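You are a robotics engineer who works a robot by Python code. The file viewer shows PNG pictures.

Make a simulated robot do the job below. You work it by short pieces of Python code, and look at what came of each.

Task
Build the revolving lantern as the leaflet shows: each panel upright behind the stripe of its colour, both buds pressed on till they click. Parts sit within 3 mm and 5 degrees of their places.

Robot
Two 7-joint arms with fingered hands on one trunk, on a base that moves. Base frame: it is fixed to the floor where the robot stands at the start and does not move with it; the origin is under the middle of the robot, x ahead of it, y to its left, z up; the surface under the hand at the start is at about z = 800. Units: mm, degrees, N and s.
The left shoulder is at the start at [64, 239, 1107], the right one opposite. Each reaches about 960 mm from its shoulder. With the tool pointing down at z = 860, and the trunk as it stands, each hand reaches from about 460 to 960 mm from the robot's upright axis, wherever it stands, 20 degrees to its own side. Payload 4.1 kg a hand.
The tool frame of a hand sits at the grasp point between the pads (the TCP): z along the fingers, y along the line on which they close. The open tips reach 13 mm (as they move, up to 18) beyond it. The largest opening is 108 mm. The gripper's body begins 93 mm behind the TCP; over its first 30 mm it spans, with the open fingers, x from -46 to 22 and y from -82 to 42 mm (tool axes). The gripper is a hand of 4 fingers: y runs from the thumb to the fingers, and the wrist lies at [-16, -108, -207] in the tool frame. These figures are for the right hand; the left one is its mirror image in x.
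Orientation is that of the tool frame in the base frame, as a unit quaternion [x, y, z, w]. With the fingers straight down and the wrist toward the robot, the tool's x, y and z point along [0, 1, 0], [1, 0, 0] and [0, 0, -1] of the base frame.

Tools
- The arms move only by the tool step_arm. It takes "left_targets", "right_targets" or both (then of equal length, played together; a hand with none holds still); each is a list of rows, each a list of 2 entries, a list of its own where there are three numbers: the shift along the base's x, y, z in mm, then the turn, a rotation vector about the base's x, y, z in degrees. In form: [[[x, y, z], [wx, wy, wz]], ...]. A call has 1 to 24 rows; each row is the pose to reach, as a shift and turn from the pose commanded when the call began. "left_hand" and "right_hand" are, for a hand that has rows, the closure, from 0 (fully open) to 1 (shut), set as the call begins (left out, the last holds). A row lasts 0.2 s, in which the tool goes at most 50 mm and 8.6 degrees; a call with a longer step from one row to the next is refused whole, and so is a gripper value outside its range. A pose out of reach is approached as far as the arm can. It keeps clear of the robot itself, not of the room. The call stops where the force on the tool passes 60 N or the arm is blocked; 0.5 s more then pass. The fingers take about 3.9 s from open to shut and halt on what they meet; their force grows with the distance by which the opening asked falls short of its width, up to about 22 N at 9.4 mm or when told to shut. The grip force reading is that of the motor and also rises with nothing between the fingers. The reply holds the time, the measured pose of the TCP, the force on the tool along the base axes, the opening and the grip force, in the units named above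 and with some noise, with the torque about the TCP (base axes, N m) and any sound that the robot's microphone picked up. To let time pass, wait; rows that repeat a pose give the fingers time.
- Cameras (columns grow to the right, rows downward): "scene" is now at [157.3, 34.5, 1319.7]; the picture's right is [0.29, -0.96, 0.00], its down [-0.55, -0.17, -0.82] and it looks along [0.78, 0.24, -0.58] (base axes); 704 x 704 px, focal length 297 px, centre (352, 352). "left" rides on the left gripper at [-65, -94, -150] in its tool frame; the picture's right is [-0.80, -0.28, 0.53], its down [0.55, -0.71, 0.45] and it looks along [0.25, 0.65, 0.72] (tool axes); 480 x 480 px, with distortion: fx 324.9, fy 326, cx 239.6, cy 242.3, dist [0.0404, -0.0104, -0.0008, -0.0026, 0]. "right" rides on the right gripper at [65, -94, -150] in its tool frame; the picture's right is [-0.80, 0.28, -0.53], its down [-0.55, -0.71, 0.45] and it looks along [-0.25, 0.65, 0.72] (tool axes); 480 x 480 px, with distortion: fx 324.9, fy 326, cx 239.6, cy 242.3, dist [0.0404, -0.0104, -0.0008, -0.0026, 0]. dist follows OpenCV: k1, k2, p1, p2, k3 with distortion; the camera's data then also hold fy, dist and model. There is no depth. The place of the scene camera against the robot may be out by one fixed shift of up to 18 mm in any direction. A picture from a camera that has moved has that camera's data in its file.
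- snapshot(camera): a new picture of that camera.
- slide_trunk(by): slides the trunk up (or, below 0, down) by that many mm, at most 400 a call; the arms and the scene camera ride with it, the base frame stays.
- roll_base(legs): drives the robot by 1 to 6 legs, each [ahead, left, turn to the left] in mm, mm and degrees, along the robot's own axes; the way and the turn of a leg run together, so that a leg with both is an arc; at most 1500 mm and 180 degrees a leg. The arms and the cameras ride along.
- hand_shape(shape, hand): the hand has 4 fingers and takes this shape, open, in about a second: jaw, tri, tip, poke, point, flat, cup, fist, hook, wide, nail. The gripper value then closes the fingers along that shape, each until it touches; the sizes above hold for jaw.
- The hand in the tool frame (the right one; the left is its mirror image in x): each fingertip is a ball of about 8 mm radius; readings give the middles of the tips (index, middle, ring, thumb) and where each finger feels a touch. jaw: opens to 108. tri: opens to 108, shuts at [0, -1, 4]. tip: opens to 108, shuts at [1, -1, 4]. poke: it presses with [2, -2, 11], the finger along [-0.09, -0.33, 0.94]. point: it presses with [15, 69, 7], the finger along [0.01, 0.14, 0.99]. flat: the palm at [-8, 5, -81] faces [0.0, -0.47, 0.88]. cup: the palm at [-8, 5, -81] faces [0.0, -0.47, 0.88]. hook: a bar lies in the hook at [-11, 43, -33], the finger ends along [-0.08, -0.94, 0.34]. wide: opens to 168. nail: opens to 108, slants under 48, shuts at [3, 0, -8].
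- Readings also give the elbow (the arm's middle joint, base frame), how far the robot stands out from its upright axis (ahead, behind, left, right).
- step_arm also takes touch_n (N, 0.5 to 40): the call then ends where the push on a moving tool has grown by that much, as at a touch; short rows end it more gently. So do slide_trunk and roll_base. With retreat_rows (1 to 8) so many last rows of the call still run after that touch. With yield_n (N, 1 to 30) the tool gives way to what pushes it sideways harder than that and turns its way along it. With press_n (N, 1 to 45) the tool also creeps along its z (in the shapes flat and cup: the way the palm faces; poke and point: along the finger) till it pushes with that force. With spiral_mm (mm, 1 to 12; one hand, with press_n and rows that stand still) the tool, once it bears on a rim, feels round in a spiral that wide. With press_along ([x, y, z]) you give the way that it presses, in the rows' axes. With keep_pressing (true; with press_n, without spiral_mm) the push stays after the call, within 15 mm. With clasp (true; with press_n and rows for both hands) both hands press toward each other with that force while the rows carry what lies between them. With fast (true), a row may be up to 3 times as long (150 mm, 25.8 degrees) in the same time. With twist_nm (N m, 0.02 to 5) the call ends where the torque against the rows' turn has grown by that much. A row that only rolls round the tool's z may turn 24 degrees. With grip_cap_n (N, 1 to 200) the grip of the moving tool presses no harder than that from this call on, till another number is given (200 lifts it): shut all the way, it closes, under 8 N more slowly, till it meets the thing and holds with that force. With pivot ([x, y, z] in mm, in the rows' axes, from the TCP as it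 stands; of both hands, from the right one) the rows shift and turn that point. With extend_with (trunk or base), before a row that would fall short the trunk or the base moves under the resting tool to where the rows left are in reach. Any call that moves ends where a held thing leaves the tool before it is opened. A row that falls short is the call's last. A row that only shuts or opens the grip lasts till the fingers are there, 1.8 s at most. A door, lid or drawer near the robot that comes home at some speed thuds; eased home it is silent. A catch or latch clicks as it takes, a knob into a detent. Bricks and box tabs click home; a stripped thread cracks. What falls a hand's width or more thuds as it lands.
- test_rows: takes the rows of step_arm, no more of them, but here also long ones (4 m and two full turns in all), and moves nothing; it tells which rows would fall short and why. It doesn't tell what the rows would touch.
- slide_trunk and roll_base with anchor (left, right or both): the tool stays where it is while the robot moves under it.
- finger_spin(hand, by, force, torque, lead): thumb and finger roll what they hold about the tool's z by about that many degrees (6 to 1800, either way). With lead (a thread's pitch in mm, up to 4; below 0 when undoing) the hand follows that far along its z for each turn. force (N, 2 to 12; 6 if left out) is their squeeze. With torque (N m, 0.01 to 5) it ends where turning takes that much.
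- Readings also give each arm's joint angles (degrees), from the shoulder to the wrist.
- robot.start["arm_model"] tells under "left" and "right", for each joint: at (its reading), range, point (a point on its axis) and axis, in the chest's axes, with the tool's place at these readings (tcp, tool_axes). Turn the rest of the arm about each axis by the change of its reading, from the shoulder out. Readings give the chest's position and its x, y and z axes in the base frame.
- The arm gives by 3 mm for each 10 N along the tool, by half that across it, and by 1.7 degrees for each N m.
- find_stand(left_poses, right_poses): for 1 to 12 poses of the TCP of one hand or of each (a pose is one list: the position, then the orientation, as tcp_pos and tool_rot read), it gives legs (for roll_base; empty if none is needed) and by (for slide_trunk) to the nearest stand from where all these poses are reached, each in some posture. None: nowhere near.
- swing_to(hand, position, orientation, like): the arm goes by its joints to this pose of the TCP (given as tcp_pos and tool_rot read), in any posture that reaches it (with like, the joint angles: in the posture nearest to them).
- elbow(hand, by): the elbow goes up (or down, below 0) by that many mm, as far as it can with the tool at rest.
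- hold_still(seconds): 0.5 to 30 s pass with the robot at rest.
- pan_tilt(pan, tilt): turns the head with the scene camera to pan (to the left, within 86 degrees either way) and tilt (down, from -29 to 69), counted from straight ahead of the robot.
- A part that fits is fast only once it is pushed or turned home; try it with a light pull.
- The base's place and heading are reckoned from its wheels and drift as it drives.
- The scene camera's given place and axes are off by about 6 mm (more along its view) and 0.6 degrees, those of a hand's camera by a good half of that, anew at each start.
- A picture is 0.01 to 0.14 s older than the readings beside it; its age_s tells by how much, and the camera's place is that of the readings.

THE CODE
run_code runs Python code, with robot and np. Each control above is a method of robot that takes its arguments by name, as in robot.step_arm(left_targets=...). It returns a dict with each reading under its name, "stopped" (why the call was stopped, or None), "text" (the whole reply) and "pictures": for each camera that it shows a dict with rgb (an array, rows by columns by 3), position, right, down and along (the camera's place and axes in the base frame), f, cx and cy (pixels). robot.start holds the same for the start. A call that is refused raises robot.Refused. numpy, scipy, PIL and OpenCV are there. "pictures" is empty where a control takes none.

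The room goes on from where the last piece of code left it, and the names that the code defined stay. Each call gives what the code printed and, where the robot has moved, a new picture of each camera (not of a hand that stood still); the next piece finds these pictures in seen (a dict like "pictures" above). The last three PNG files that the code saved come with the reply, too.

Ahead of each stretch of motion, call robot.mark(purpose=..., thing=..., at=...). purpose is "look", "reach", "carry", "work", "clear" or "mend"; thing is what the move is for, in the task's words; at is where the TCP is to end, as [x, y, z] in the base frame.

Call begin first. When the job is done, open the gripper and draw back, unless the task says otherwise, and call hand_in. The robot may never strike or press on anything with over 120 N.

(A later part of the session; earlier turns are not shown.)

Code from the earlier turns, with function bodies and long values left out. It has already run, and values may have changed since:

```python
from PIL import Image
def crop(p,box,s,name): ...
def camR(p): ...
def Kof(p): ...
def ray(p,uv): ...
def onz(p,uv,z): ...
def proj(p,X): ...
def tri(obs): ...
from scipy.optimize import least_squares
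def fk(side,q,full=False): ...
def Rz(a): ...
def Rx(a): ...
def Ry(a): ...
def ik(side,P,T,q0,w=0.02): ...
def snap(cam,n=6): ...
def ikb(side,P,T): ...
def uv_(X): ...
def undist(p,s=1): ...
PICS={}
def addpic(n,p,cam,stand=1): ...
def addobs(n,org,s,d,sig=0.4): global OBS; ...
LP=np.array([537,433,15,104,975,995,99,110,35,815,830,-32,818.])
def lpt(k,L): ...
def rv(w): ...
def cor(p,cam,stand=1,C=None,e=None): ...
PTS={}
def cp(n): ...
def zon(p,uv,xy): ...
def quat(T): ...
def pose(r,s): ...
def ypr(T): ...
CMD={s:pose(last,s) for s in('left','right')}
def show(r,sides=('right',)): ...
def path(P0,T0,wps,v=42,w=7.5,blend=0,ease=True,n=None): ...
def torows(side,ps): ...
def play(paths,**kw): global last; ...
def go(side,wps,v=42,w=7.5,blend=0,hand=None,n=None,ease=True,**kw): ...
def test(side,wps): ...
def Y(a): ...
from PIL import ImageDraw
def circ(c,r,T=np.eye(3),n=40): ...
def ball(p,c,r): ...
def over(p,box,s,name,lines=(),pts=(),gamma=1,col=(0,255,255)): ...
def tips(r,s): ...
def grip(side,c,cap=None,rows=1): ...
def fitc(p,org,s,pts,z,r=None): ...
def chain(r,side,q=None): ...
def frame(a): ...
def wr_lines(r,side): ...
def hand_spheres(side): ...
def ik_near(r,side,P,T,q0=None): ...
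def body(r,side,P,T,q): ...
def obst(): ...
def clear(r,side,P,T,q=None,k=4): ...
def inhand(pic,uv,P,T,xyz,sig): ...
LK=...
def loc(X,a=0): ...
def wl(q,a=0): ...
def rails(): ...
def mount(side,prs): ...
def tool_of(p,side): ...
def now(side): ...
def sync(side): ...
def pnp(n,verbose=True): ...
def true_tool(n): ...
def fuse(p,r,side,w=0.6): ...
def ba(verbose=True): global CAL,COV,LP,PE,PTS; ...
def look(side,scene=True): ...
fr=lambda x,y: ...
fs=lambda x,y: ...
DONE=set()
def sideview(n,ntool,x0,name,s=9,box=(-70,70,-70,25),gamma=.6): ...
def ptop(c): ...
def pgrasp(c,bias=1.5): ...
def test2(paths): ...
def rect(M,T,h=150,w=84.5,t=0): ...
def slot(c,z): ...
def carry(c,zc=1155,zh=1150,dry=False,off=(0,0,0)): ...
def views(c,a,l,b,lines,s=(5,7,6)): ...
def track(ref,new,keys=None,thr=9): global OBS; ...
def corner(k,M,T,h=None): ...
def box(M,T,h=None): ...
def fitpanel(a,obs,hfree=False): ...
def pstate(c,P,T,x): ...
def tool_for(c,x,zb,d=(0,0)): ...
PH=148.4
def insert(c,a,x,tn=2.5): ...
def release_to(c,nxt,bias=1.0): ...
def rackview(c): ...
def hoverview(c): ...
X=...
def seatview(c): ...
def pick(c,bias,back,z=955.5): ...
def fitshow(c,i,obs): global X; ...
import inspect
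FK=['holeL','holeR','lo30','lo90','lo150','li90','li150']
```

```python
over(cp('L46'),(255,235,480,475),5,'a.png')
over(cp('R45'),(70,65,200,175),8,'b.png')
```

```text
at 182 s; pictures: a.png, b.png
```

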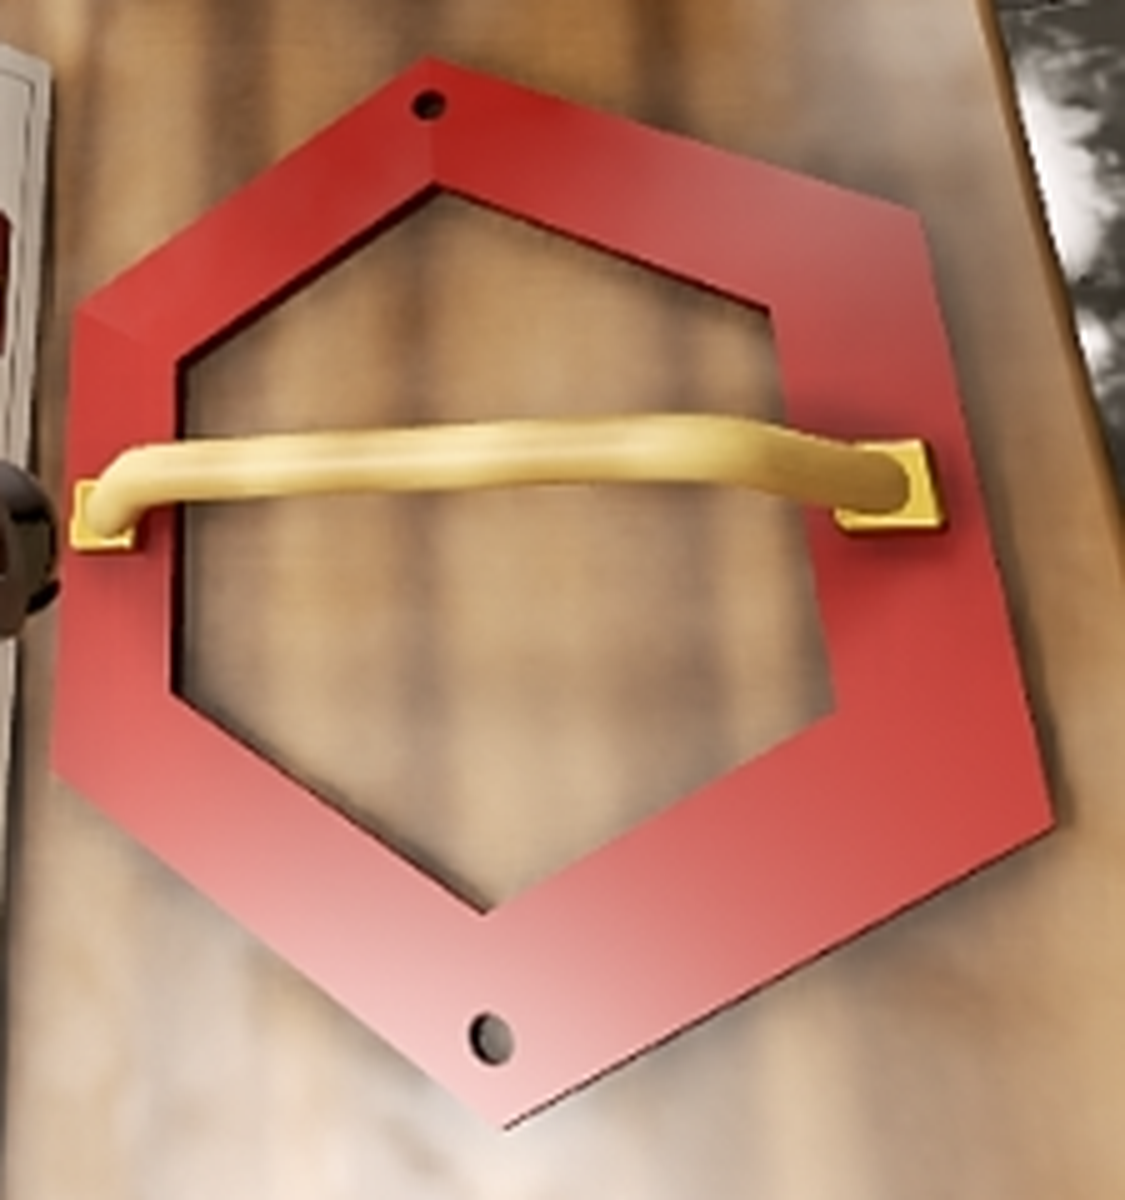

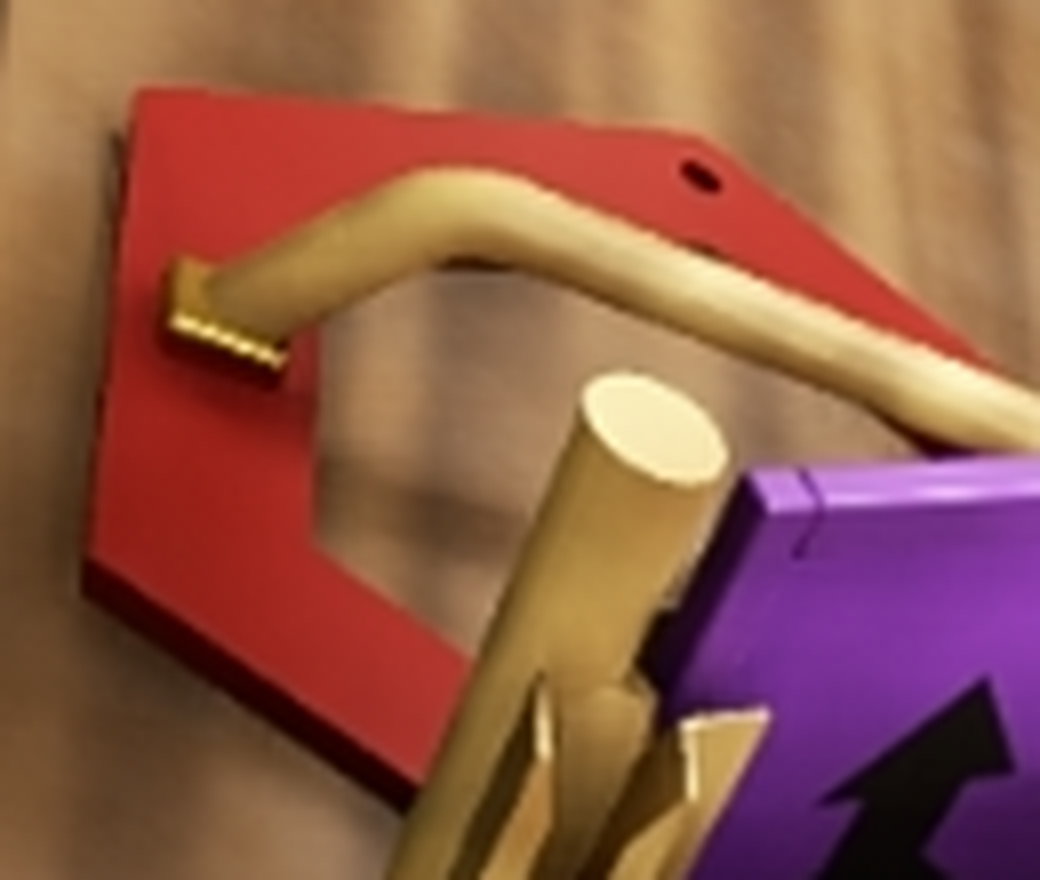

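```python
FO={'L46':((255,235),5,dict(o270=(426,54),o210=(920,212),o150=(1055,823),o90=(503,1129),o30=(48,768),o330=(74,308),i270=(436,181),i210=(769,307),i150=(836,712),i90=(484,916),i30=(169,693),i330=(175,360),h270=(428,104),h90=(492,1039))),
'R44':((45,125),7,dict(o150=(130,127),o90=(555,73),o30=(915,335),o210=(85,522),i150=(266,217),i90=(556,173),i210=(250,487),i270=(558,682),i330=(828,597),h90=(557,112))),
'S44':((0,445),7,dict(o30=(238,232),o330=(760,90),o270=(942,345),o210=(517,892),i330=(655,212),i270=(767,395),i210=(465,772),h270=(869,363)))}
def fl(k,R):
    a=np.radians(float(k[1:]));r=R['oih'.index(k[0].lower())];return np.array([r*np.cos(a),r*np.sin(a),0 if k[0].islower() else -FT])
FT=5
def f(x,rep=False):
    o=[]
    for n,(org,s,d) in FO.items():
        c=cp(n)
        for k,uv in d.items():
            e=proj(c,x[:3]+Rz(x[3])@fl(k,x[4:7]))[0]-(np.array(org)+np.array(uv)/s);o.append(e)
            if rep: print(n,k,e,end='; ')
    return np.concatenate(o)
FX=least_squares(f,[451,691,806,13.8,117,81,103.3]).x;f(FX,True);print('\n',np.round(FX,2).tolist())
HO={'L46':((255,235),5,[(300,432),(450,424),(600,417),(300,497),(450,488),(600,482)]),'R44':((45,125),7,[(500,263),(700,318),(500,319),(700,368)]),'S44':((0,445),7,[(250,330),(150,560),(300,400),(215,580)]),'R45':((70,65),8,[(600,212),(900,333),(600,303),(800,385)])}
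def g(x):
    o=[];A=np.r_[FX[:2],x[0]]+Rz(FX[3])@[0,x[1],0];d=Rz(FX[3])@[1,0,0]
    for n,(org,s,ps) in HO.items():
        c=cp(n)
        for uv in ps:
            q=np.array(org)+np.array(uv)/s;r=np.ravel(onz(c,q,800))-c['position'] if False else None
            P_=np.ravel(onz(c,q[0],q[1],800)) if len(inspect.signature(onz).parameters)==4 else np.ravel(onz(c,q,800))
            nrm=np.cross(P_-c['position'],d);nrm/=np.linalg.norm(nrm);o.append(abs(nrm@(A-c['position']))-x[2])
    return np.array(o)
s=least_squares(g,[850,0,6]);print(s.x,g(s.x))
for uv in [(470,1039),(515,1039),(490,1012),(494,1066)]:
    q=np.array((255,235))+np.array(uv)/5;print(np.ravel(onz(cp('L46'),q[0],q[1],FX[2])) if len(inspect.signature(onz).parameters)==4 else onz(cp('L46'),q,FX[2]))
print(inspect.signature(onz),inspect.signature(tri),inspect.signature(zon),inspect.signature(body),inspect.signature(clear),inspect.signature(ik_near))
```

```text
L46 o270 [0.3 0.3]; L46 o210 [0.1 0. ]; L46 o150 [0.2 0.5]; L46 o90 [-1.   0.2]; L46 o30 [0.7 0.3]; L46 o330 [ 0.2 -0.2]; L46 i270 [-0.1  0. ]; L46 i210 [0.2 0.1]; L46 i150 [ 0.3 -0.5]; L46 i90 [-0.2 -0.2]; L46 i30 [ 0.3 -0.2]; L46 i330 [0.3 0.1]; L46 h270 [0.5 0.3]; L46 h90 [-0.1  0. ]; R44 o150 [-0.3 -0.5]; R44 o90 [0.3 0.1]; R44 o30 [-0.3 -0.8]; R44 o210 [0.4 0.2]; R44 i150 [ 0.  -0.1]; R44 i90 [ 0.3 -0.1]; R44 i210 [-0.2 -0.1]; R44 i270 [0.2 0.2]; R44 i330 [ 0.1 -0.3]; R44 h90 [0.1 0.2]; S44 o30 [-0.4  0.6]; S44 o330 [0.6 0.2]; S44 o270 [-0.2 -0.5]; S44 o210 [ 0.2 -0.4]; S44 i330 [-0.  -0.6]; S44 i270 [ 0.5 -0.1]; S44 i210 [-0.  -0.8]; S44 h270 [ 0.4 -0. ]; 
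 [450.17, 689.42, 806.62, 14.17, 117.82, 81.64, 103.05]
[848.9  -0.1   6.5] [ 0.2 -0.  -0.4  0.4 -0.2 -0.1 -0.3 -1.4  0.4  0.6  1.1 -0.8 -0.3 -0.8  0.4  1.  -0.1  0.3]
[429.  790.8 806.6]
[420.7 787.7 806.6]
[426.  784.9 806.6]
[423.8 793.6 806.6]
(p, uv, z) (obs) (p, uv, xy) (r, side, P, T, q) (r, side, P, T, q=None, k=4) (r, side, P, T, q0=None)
at 182 s; pictures: none, as the robot has not moved
```

```python
pL=lpt('pegL',LP);pR=lpt('pegR',LP)
over(cp('R49'),(130,80,190,140),16,'a.png',[circ(pL,3.5),circ(np.r_[pL[:2],976.1],3.5),circ(np.r_[pL[:2],976.1],7)])
# pictures that see the buds
res=[]
for n in PICS:
    if n[0]!='R':continue
    c=cp(n);d=(PTS['bud1']-c['position']);q=proj(c,PTS['bud1'])[0]
    if d@c['along']>0 and (q>0).all() and (q<480).all(): res.append((round(np.linalg.norm(d)),n,np.round(q).tolist()))
print(sorted(res))
```

```text
[(200, 'R4', [320.0, 331.0]), (200, 'R5', [320.0, 332.0]), (203, 'R12', [111.0, 260.0]), (203, 'R13', [111.0, 260.0]), (284, 'R11', [83.0, 307.0]), (285, 'R3', [228.0, 367.0]), (854, 'R37', [421.0, 234.0]), (922, 'R36', [363.0, 250.0]), (988, 'R41', [416.0, 190.0]), (1048, 'R40', [368.0, 209.0])]
at 182 s; pictures: a.png
```

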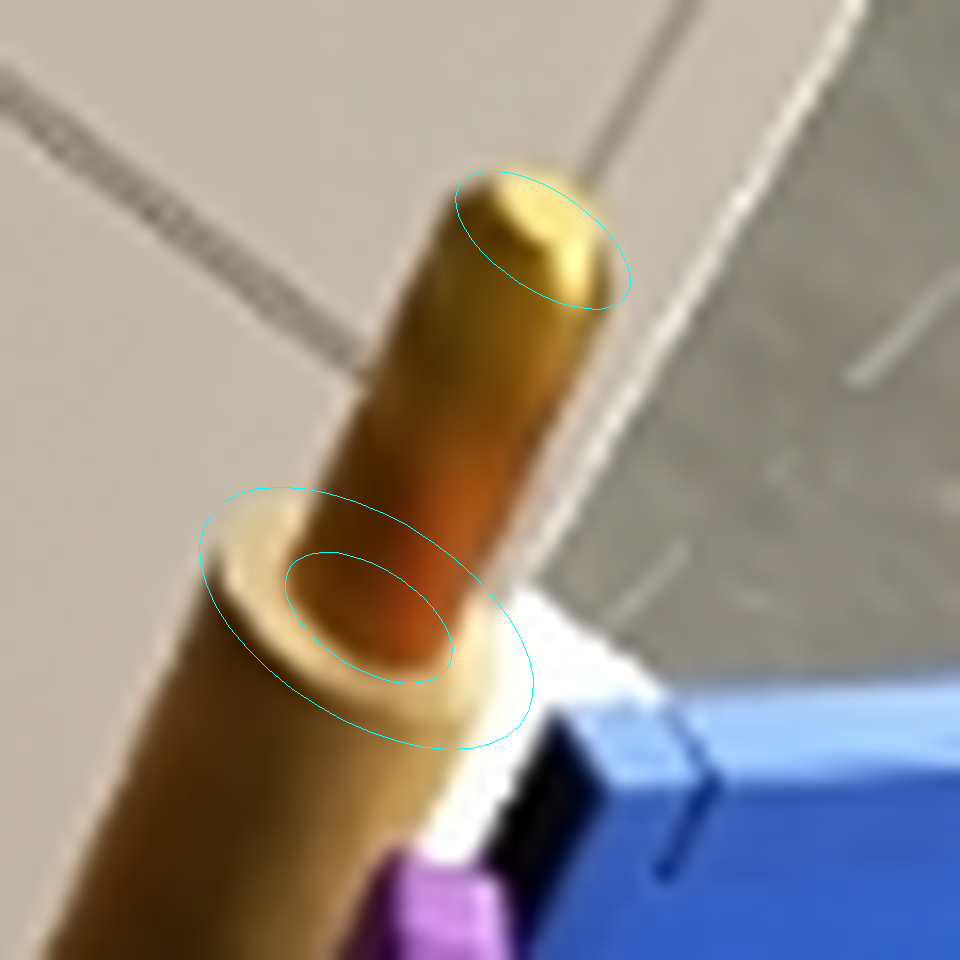

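```python
def budl(B,prof=((809.7,9),(815,9),(828,11),(838,6))): return [circ(np.r_[B[:2],z],r) for z,r in prof]
over(cp('R12'),(60,225,200,365),8,'a.png',pts=[PTS['bud1'],PTS['bud2']])
over(cp('R11'),(40,275,150,385),10,'b.png',pts=[PTS['bud1'],PTS['bud2']])
over(cp('S48'),(495,350,585,405),12,'c.png',pts=[PTS['bud1'],PTS['bud2']])
```

```text
at 182 s; pictures: a.png, b.png, c.png
```

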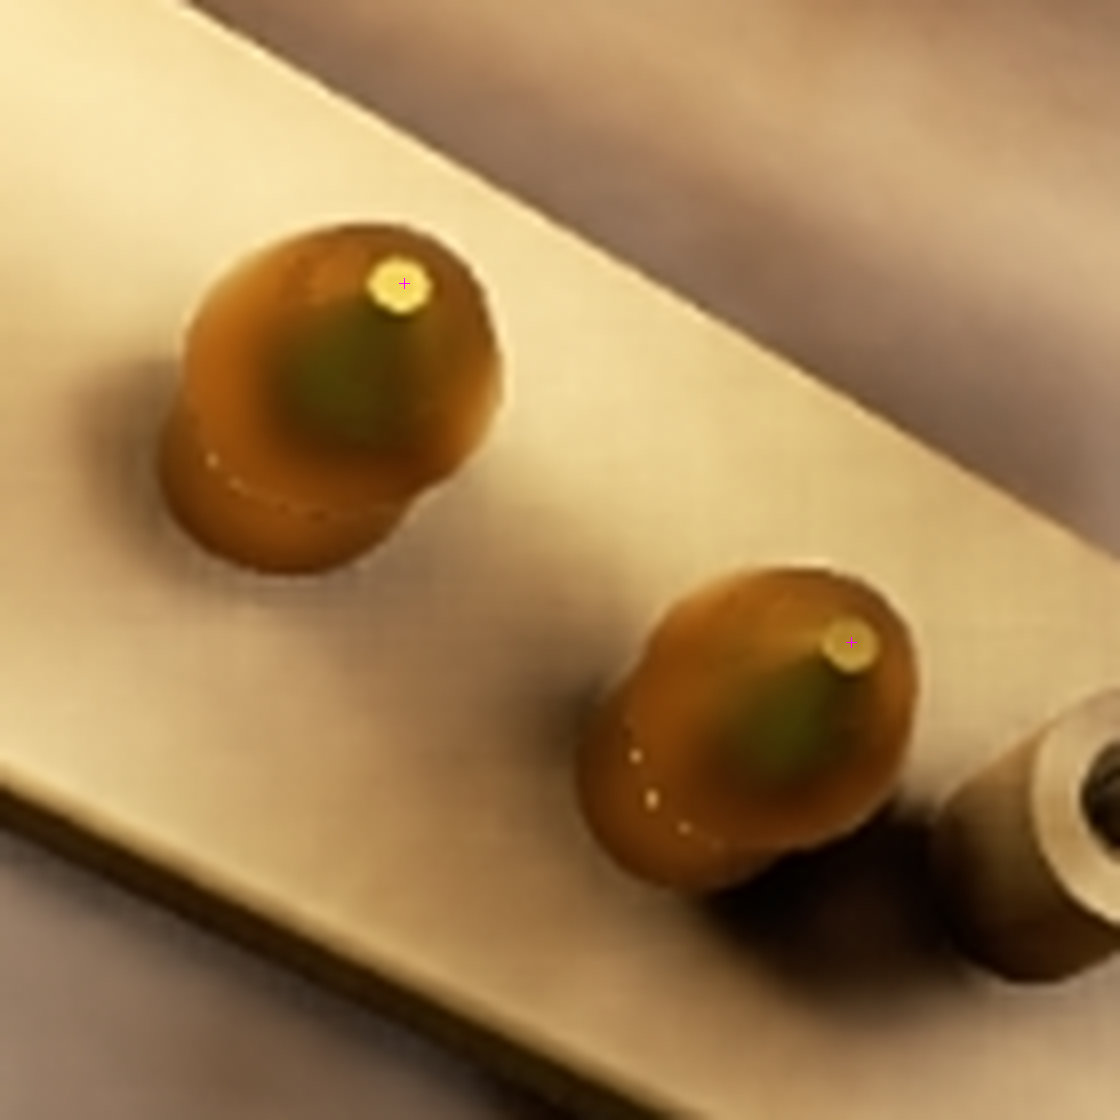

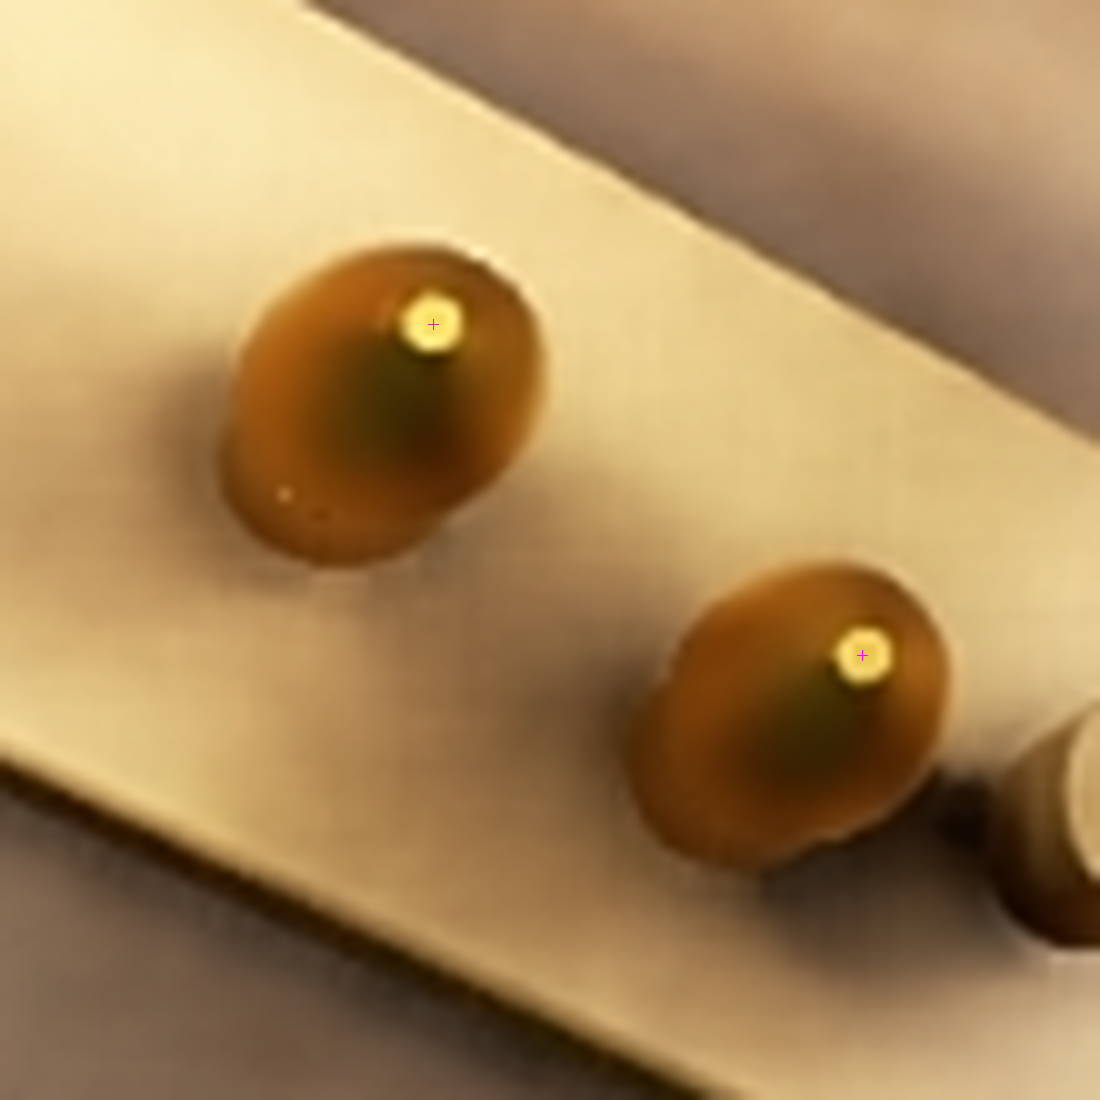

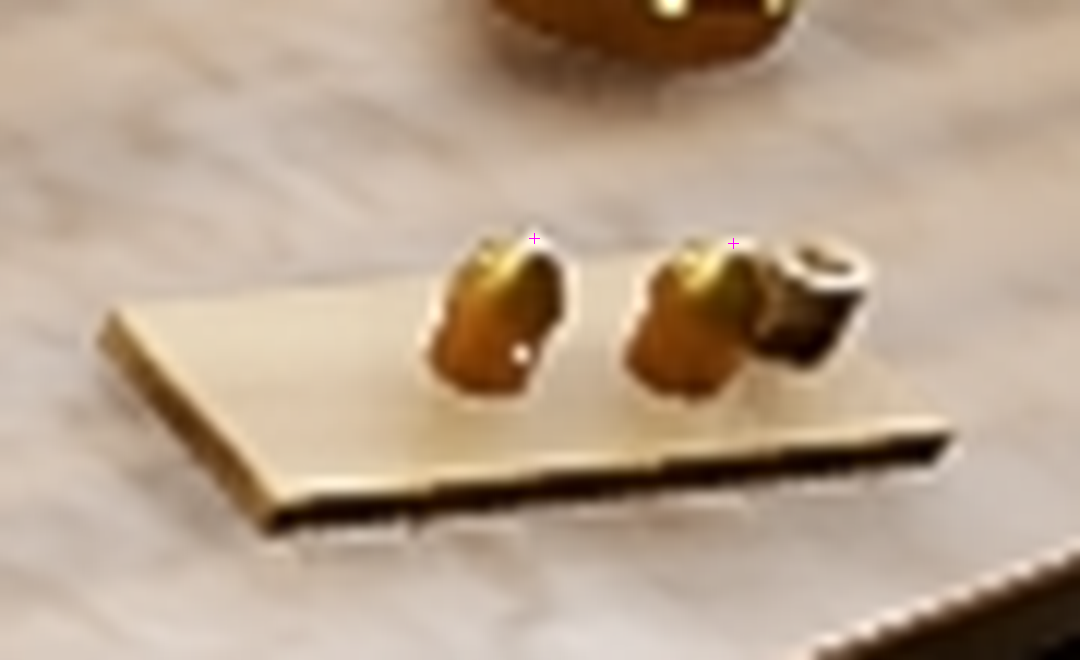

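```python
prof=((809.7,11.2),(822,11.2),(831,12),(839,9),(847,2.3))
over(cp('R12'),(60,225,200,365),8,'a.png',budl(PTS['bud1'],prof),pts=[PTS['bud1'],PTS['bud2']],gamma=.7)
q=proj(cp('R37'),PTS['bud1'])[0];over(cp('R37'),(int(q[0])-30,int(q[1])-25,int(q[0])+30,int(q[1])+35),16,'b.png',budl(PTS['bud1'],prof),gamma=.7)
over(cp('R44'),(225,15,315,105),12,'c.png')
```

```text
at 182 s; pictures: a.png, b.png, c.png
```

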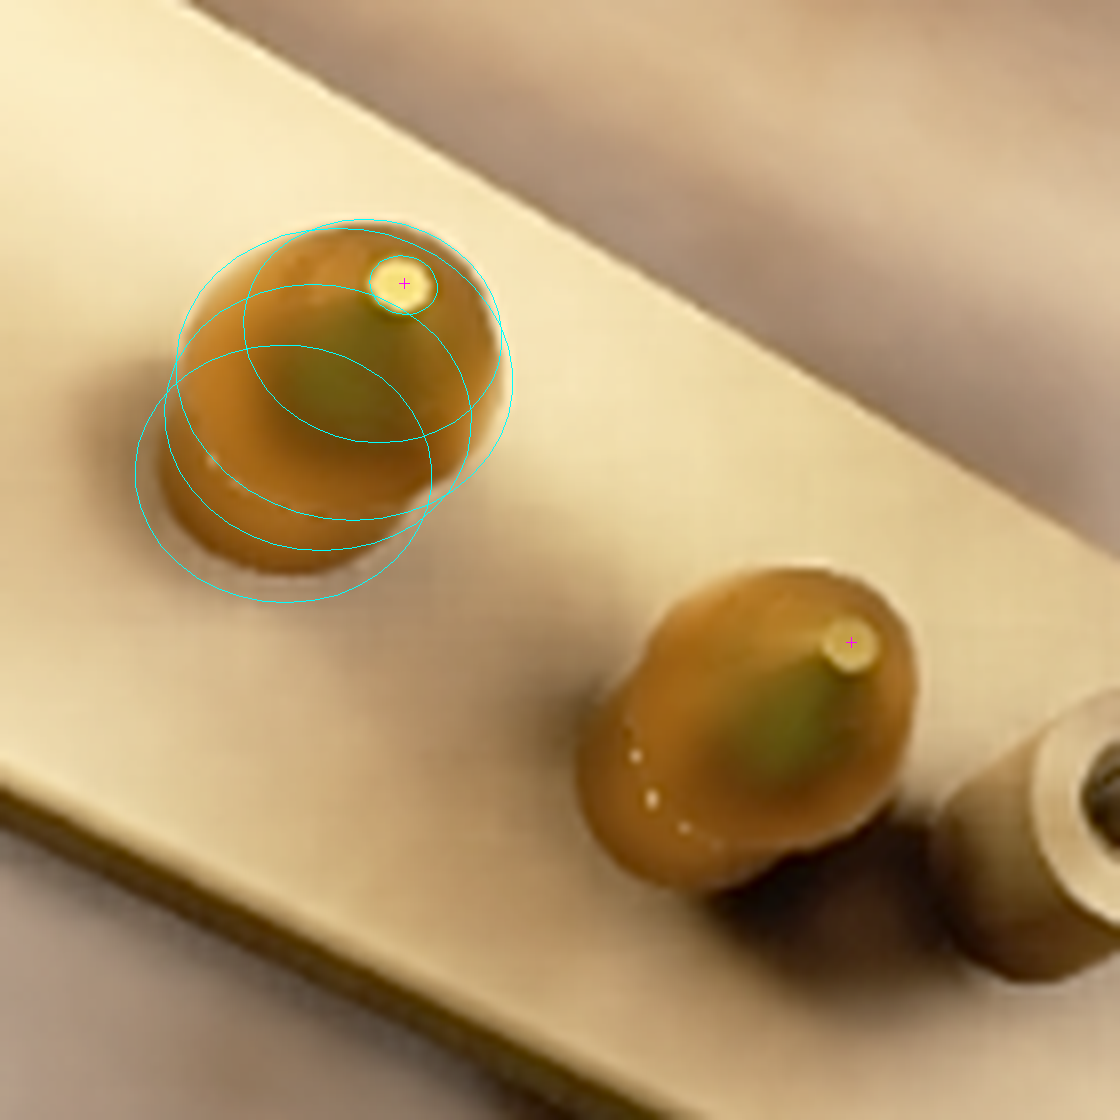

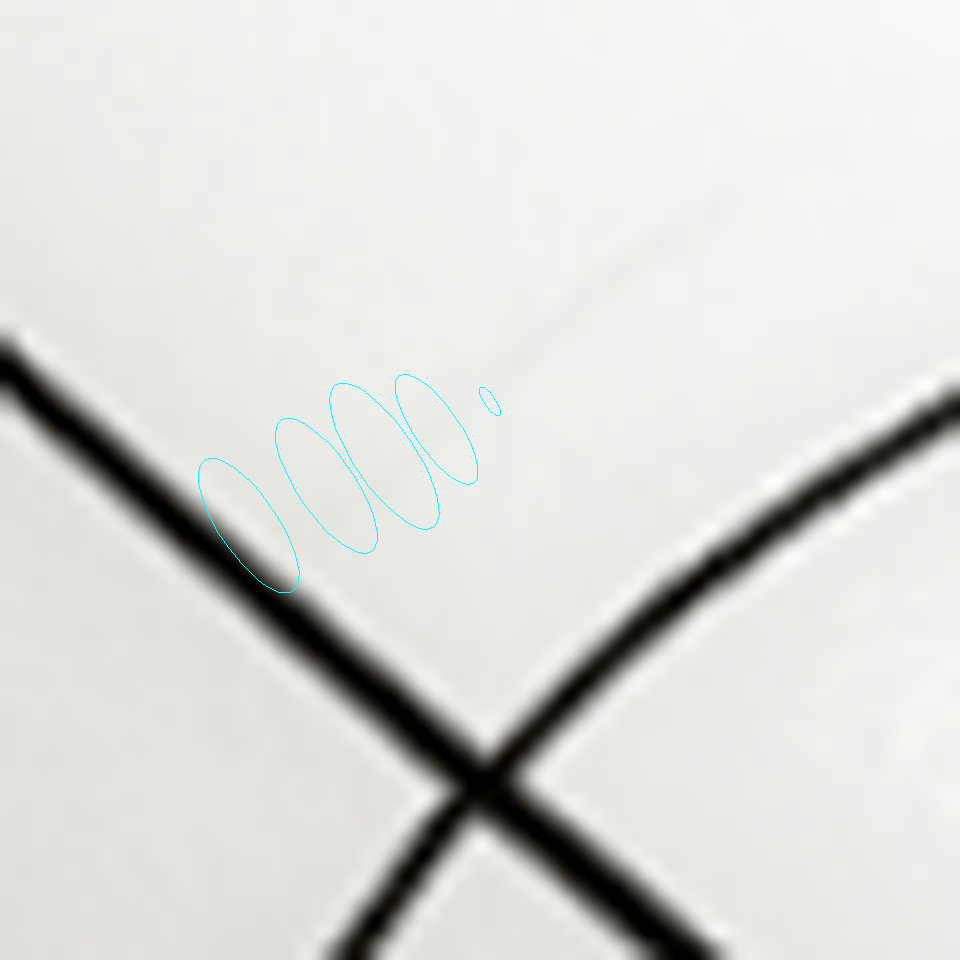

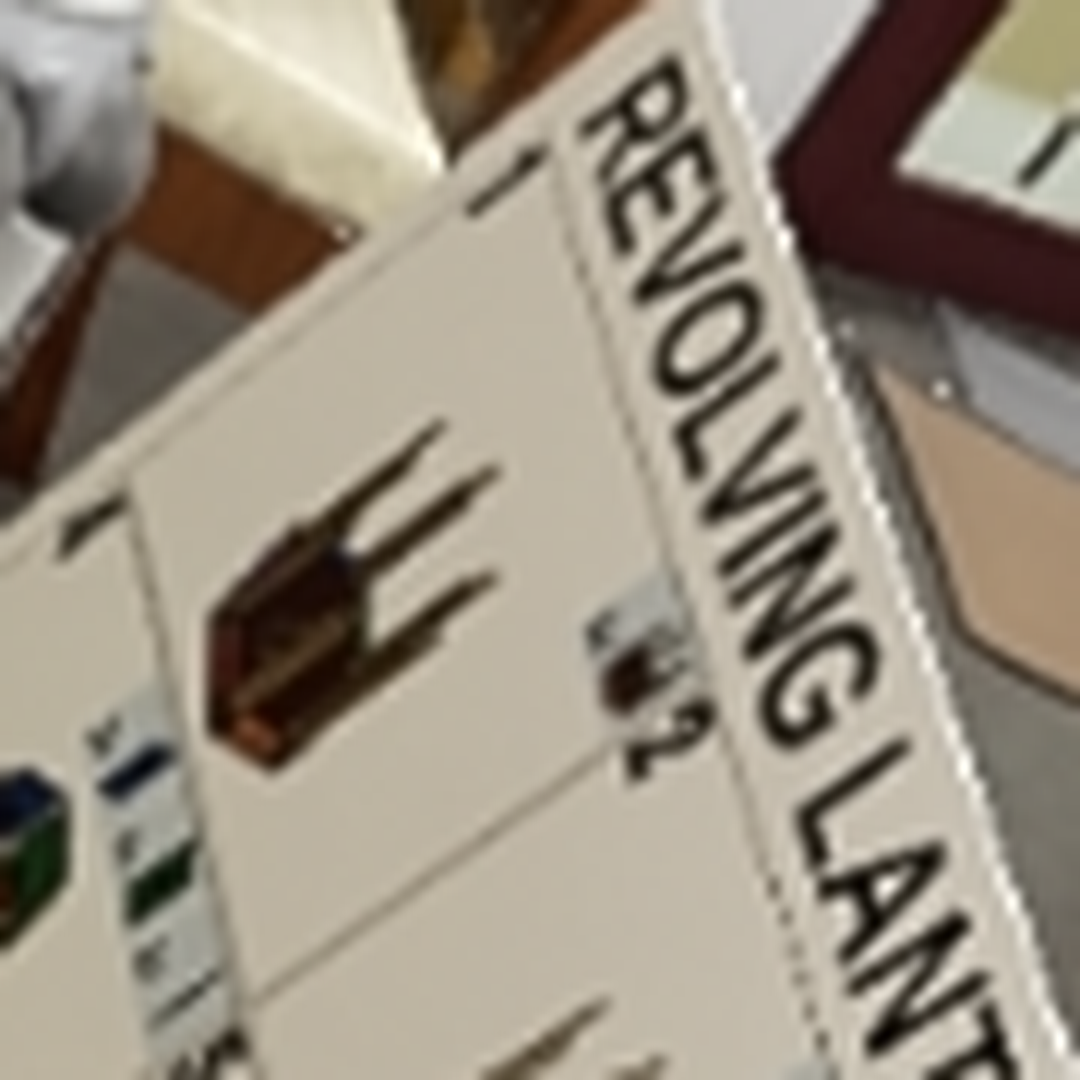

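```python
# leaflet plane: through lfBR, lfTR, along lantern y
nl=np.cross(PTS['lfTR']-PTS['lfBR'],Rz(14.14)@[0,1,0]);c=cp('L49');d=np.ravel(onz(c,np.array([183.,476]),800))-c['position'];ic=c['position']+d*(nl@(PTS['lfBR']-c['position']))/(nl@d);print(ic)
res=[]
for n in PICS:
    c=cp(n);d=(ic-c['position']);q=proj(c,ic)[0]
    if d@c['along']>0.5*np.linalg.norm(d) and (q>8).all() and (q<c['rgb'].shape[0]-8).all(): res.append((round(np.linalg.norm(d)),n,np.round(q).tolist()))
res.sort();print(res[:14])
im=Image.new('RGB',(1200,900))
for j,(dd,n,q) in enumerate(res[:12]):
    t=Image.fromarray(cp(n)['rgb']).crop((q[0]-15,q[1]-15,q[0]+15,q[1]+15)).resize((300,300),Image.LANCZOS);ImageDraw.Draw(t).text((3,3),n,fill=(0,255,255));im.paste(t,(300*(j%4),300*(j//4)))
im.save('a.png')
prof=((809.7,9.7),(824,9.7),(830,11.3),(838,9),(847,2.2))
over(cp('R12'),(60,225,200,365),8,'b.png',budl(PTS['bud1'],prof)+budl(PTS['bud2'],prof),gamma=.7)
```

```text
[558.5 868.3 880.6]
[(249, 'L18', [272.0, 166.0]), (250, 'L19', [272.0, 166.0]), (313, 'L17', [319.0, 141.0]), (496, 'R28', [221.0, 85.0]), (536, 'L16', [281.0, 174.0]), (537, 'L2', [281.0, 174.0]), (559, 'R8', [362.0, 46.0]), (561, 'R10', [362.0, 44.0]), (561, 'R9', [361.0, 44.0]), (566, 'R7', [347.0, 62.0]), (570, 'R15', [374.0, 122.0]), (570, 'R16', [374.0, 122.0]), (583, 'R14', [353.0, 139.0]), (593, 'L0', [114.0, 373.0])]
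at 182 s; pictures: a.png, b.png
```

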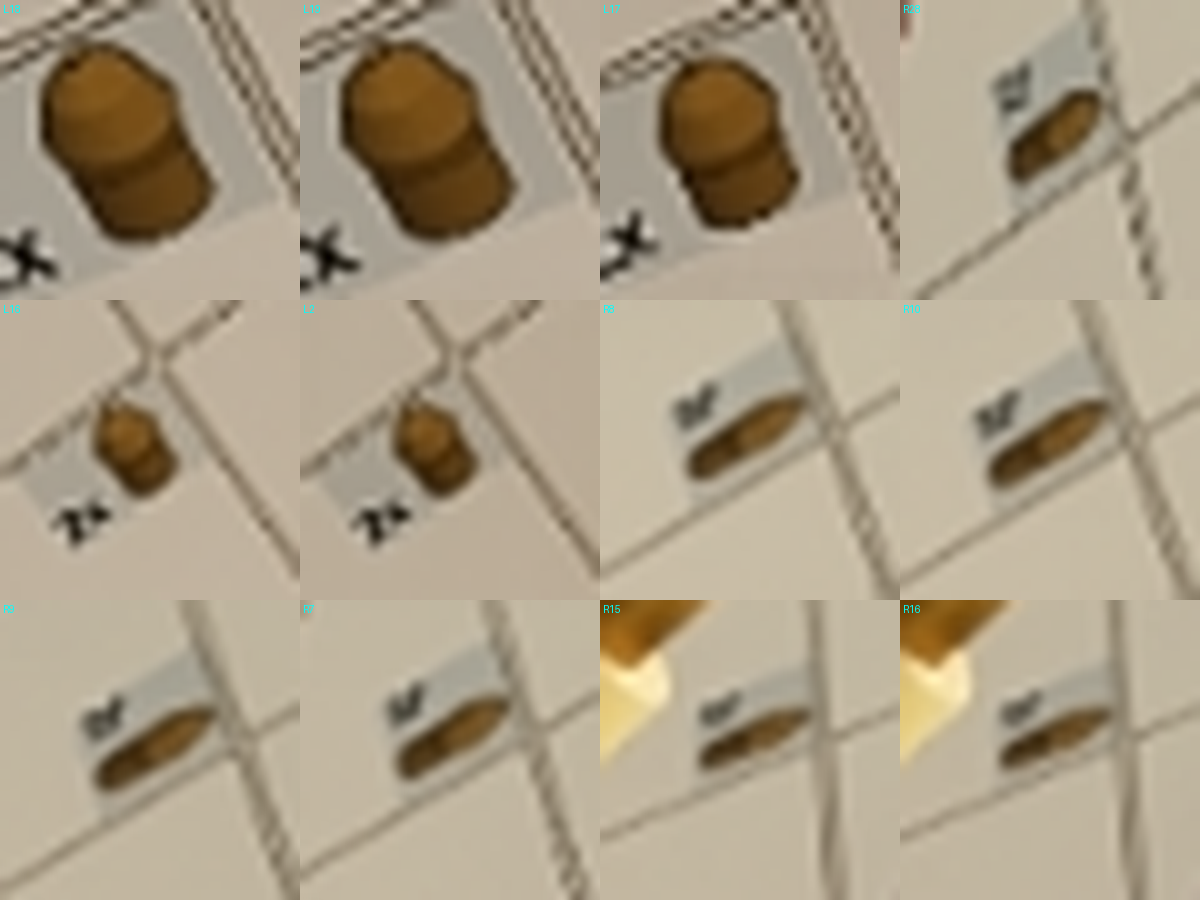

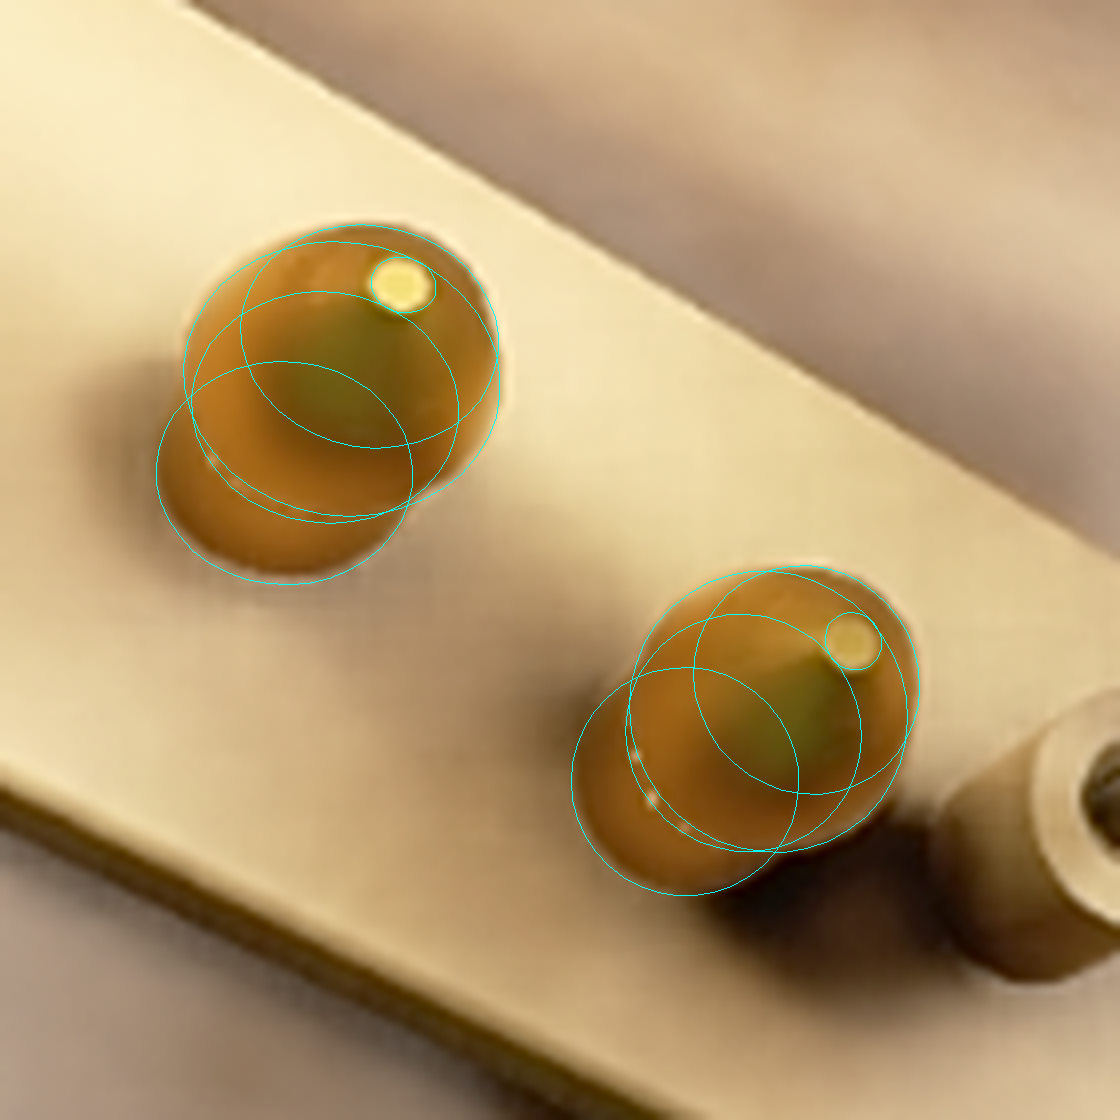

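```python
P,T=CMD['right'];TB=Y(-6);B1=np.r_[PTS['bud1'][:2],827]-TB@[0,1,0];B2=np.r_[PTS['bud2'][:2],827]-TB@[0,1,0]
wR=[(np.r_[P[:2],1035],T),(np.array([520,200,1035.]),Y(9)),(np.r_[B1[:2],925],TB),(np.r_[B1[:2],872],TB)]
pR_=path(P,T,wR,44,7.5,14);print(len(pR_));print(np.array([p for p,t in pR_]))
test2({'right':pR_[:24]});test('right',wR+[(B1,TB)])
TF=Y(FX[3]-90);GF=np.r_[FX[:2],852.4]+TF@[0,.5,0];C0=lpt('sock',LP)
test('left',[(GF+[0,0,35],TF),(GF,TF),(GF+[0,0,225],TF),(np.r_[C0[:2],1077],TF),(np.r_[C0[:2],1026],TF)])
```

```text
22
[[ 441.9  415.8  988.7]
 [ 443.2  412.1 1027.4]
 [ 455.2  379.  1035. ]
 [ 469.7  338.9 1035. ]
 [ 484.2  298.8 1035. ]
 [ 498.8  258.6 1035. ]
 [ 513.3  218.5 1034.9]
 [ 525.9  178.2 1030.2]
 [ 536.9  137.9 1021.6]
 [ 547.9   97.6 1012.9]
 [ 558.8   57.2 1004.2]
 [ 569.8   16.9  995.5]
 [ 580.8  -23.4  986.8]
 [ 591.7  -63.8  978.1]
 [ 602.7 -104.1  969.4]
 [ 613.7 -144.4  960.7]
 [ 624.7 -184.8  952. ]
 [ 635.6 -225.1  943.3]
 [ 646.6 -265.4  934.6]
 [ 656.6 -302.4  923.1]
 [ 658.8 -310.1  886.9]
 [ 658.8 -310.1  872. ]]
right hand would fall short: row 7, 8, 9, 10, 11, 12, 13, 14, 15, 16, 17, 18, 19, 20, 21, 22 (row 7: joint 3, 4 at its end (1 is at the shoulder); short by 42.0 mm and 1.0 degrees; another posture of the arm reaches the last pose; with extend_with the robot looks for a place from which the rows are in reach)
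right hand would fall short: row 2, 3 (row 2: joint 3, 4 at its end (1 is at the shoulder); short by 57.0 mm and 2.0 degrees; another posture of the arm reaches the last pose; with extend_with the robot looks for a place from which the rows are in reach)
right fingertips at the last pose, as now bent (base frame): [[666.0, -301.0, 822.0], [664.0, -320.0, 822.0], [650.0, -336.0, 897.0], [650.0, -308.0, 823.0]]
every row is in reach
left fingertips at the last pose, as now bent (base frame): [[520.0, 407.0, 1021.0], [539.0, 411.0, 1022.0], [548.0, 449.0, 1087.0], [519.0, 461.0, 1024.0]]
at 182 s; pictures: scene
```

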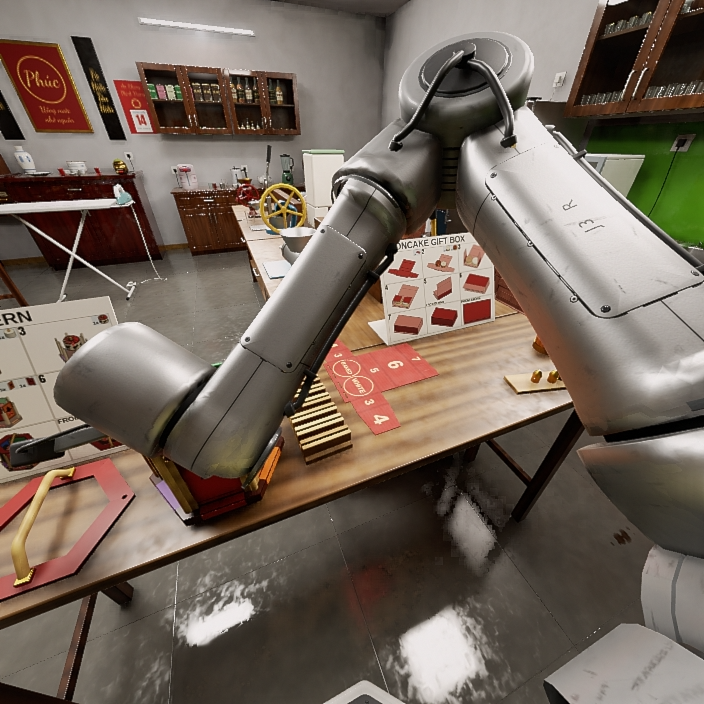

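```python
c=cp('S48');print([np.round(np.ravel(onz(c,np.array(q,float),801))).tolist() for q in [(386,343),(495,321),(548,349)]])
wR=[(np.r_[P[:2],1035],T),(np.array([590,235,1035.]),Y(10)),(np.array([650,10,990.]),Y(3)),(np.r_[B1[:2],920],TB),(np.r_[B1[:2],872],TB)]
pR_=path(P,T,wR,44,7.5,14);print(len(pR_));test2({'right':pR_[:24]})
WP=(np.array([565,272,1060.]),Y(60))
test('right',wR+[(B1,TB),(B1+[0,0,80],TB),(np.array([650,10,1020.]),Y(28)),WP,(np.r_[pR[:2],1030],Y(60)),(np.r_[pR[:2],995],Y(60))])
```

```text
[[901.0, 24.0, 801.0], [988.0, -389.0, 801.0], [802.0, -457.0, 801.0]]
22
every row is in reach
every row is in reach
right fingertips at the last pose, as now bent (base frame): [[544.0, 346.0, 990.0], [561.0, 337.0, 990.0], [570.0, 317.0, 1065.0], [544.0, 328.0, 991.0]]
at 182 s; pictures: scene
```

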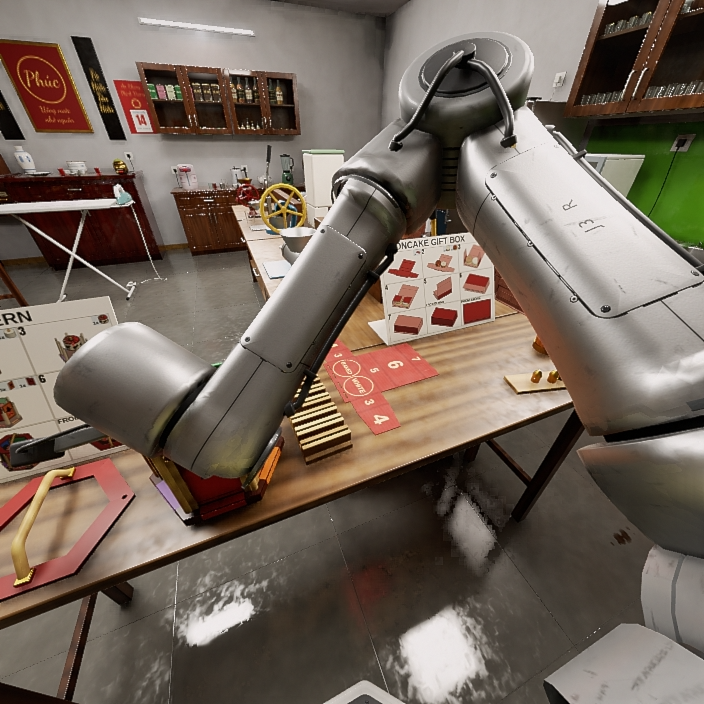

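```python
robot.mark(purpose="clear",thing="the red panel",at=[P[0],P[1],1035])
grip('right',0.87);DONE.add('red')
robot.mark(purpose="reach",thing="the first bud",at=B1.tolist())
play({'right':[(P+[0,0,10],T)]+path(P+[0,0,10],T,wR,44,7.5,14)},right_hand=0.65)
a,l,b=look(('right','left'),True);track('L25',l)
def lant(): return [circ(np.r_[C0[:2],943.7],54.3),circ(np.r_[C0[:2],966],11)]+sum([box(*slot(d,824.5+PH)) for d in DONE],[])
prof=((810.3,9.5),(830,11.3),(847,2.2))
over(cp(a),(120,270,300,450),6,'a.png',budl(PTS['bud1'],prof)+budl(PTS['bud2'],prof),pts=[PTS[k] for k in('bdA','bdB','bdC','holder')])
over(cp(l),(180,0,430,240),4.5,'b.png',lant(),pts=[lpt(k,LP) for k in LK[:8]])
over(cp(b),(100,345,300,540),5.5,'c.png',lant(),pts=[lpt(k,LP) for k in LK[:8]])
```

```text
t 183.8 stopped: None
right [441.8 416.3 965.5] ypr [14.76, -3.63, 0.92] F [-0.7, 0.5, 0.6] Tq [0.02, 0.0, 0.02] w 14.5 gf 0.2 
  tips [[10.2, 14.5, 3.7], [-9.5, 14.2, 4.5], [-27.1, -7.8, -61.9], [-0.5, -16.6, 2.2]] 
  q [118.1, 32.6, -100.4, 135.6, 62.8, -78.2, 133.8] elbow [462.9, 91.0, 1321.1]
   left_mean force : [0.0, 0.18, 0.21]
   right_mean force : [-0.26, 0.11, 0.62]
   right joints allow a turn about the tool's z of : [60.0, -80.0]
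  chest [-5.4, 231.0, 1106.3] [-5.7, 228.3, 14.2]
t 188.9 stopped: None
right [ 659.1 -311.7  871.3] ypr [-5.84, -0.01, -0.16] F [0.0, -0.7, 0.6] Tq [-0.08, -0.01, 0.02] w 36.6 gf 0.1 
  tips [[9.1, 26.2, 3.6], [-8.7, 26.5, 3.2], [-27.2, -7.7, -60.0], [-1.9, -26.2, 3.2]] 
  q [84.6, 109.9, -116.1, 105.8, 66.0, -26.3, 52.1] elbow [235.3, -335.0, 1223.9]
   right joints allow a turn about the tool's z of : [180.0, 0.0]
  chest [-5.9, 227.2, 1106.3] [-5.7, 228.3, 14.2]
R50 [ 658.9 -311.5  871.2] [-5.79, -0.04, -0.1]
L50 [ 440.3  719.3 1040.2] [-49.87, -0.16, 0.32]
tracked 9 of 13 L50 pnp [0.4, -0.74, -0.31, 0.02, 0.09, 0.07] rms 0.14
at 189 s; pictures: scene, right, a.png, b.png, c.png
```

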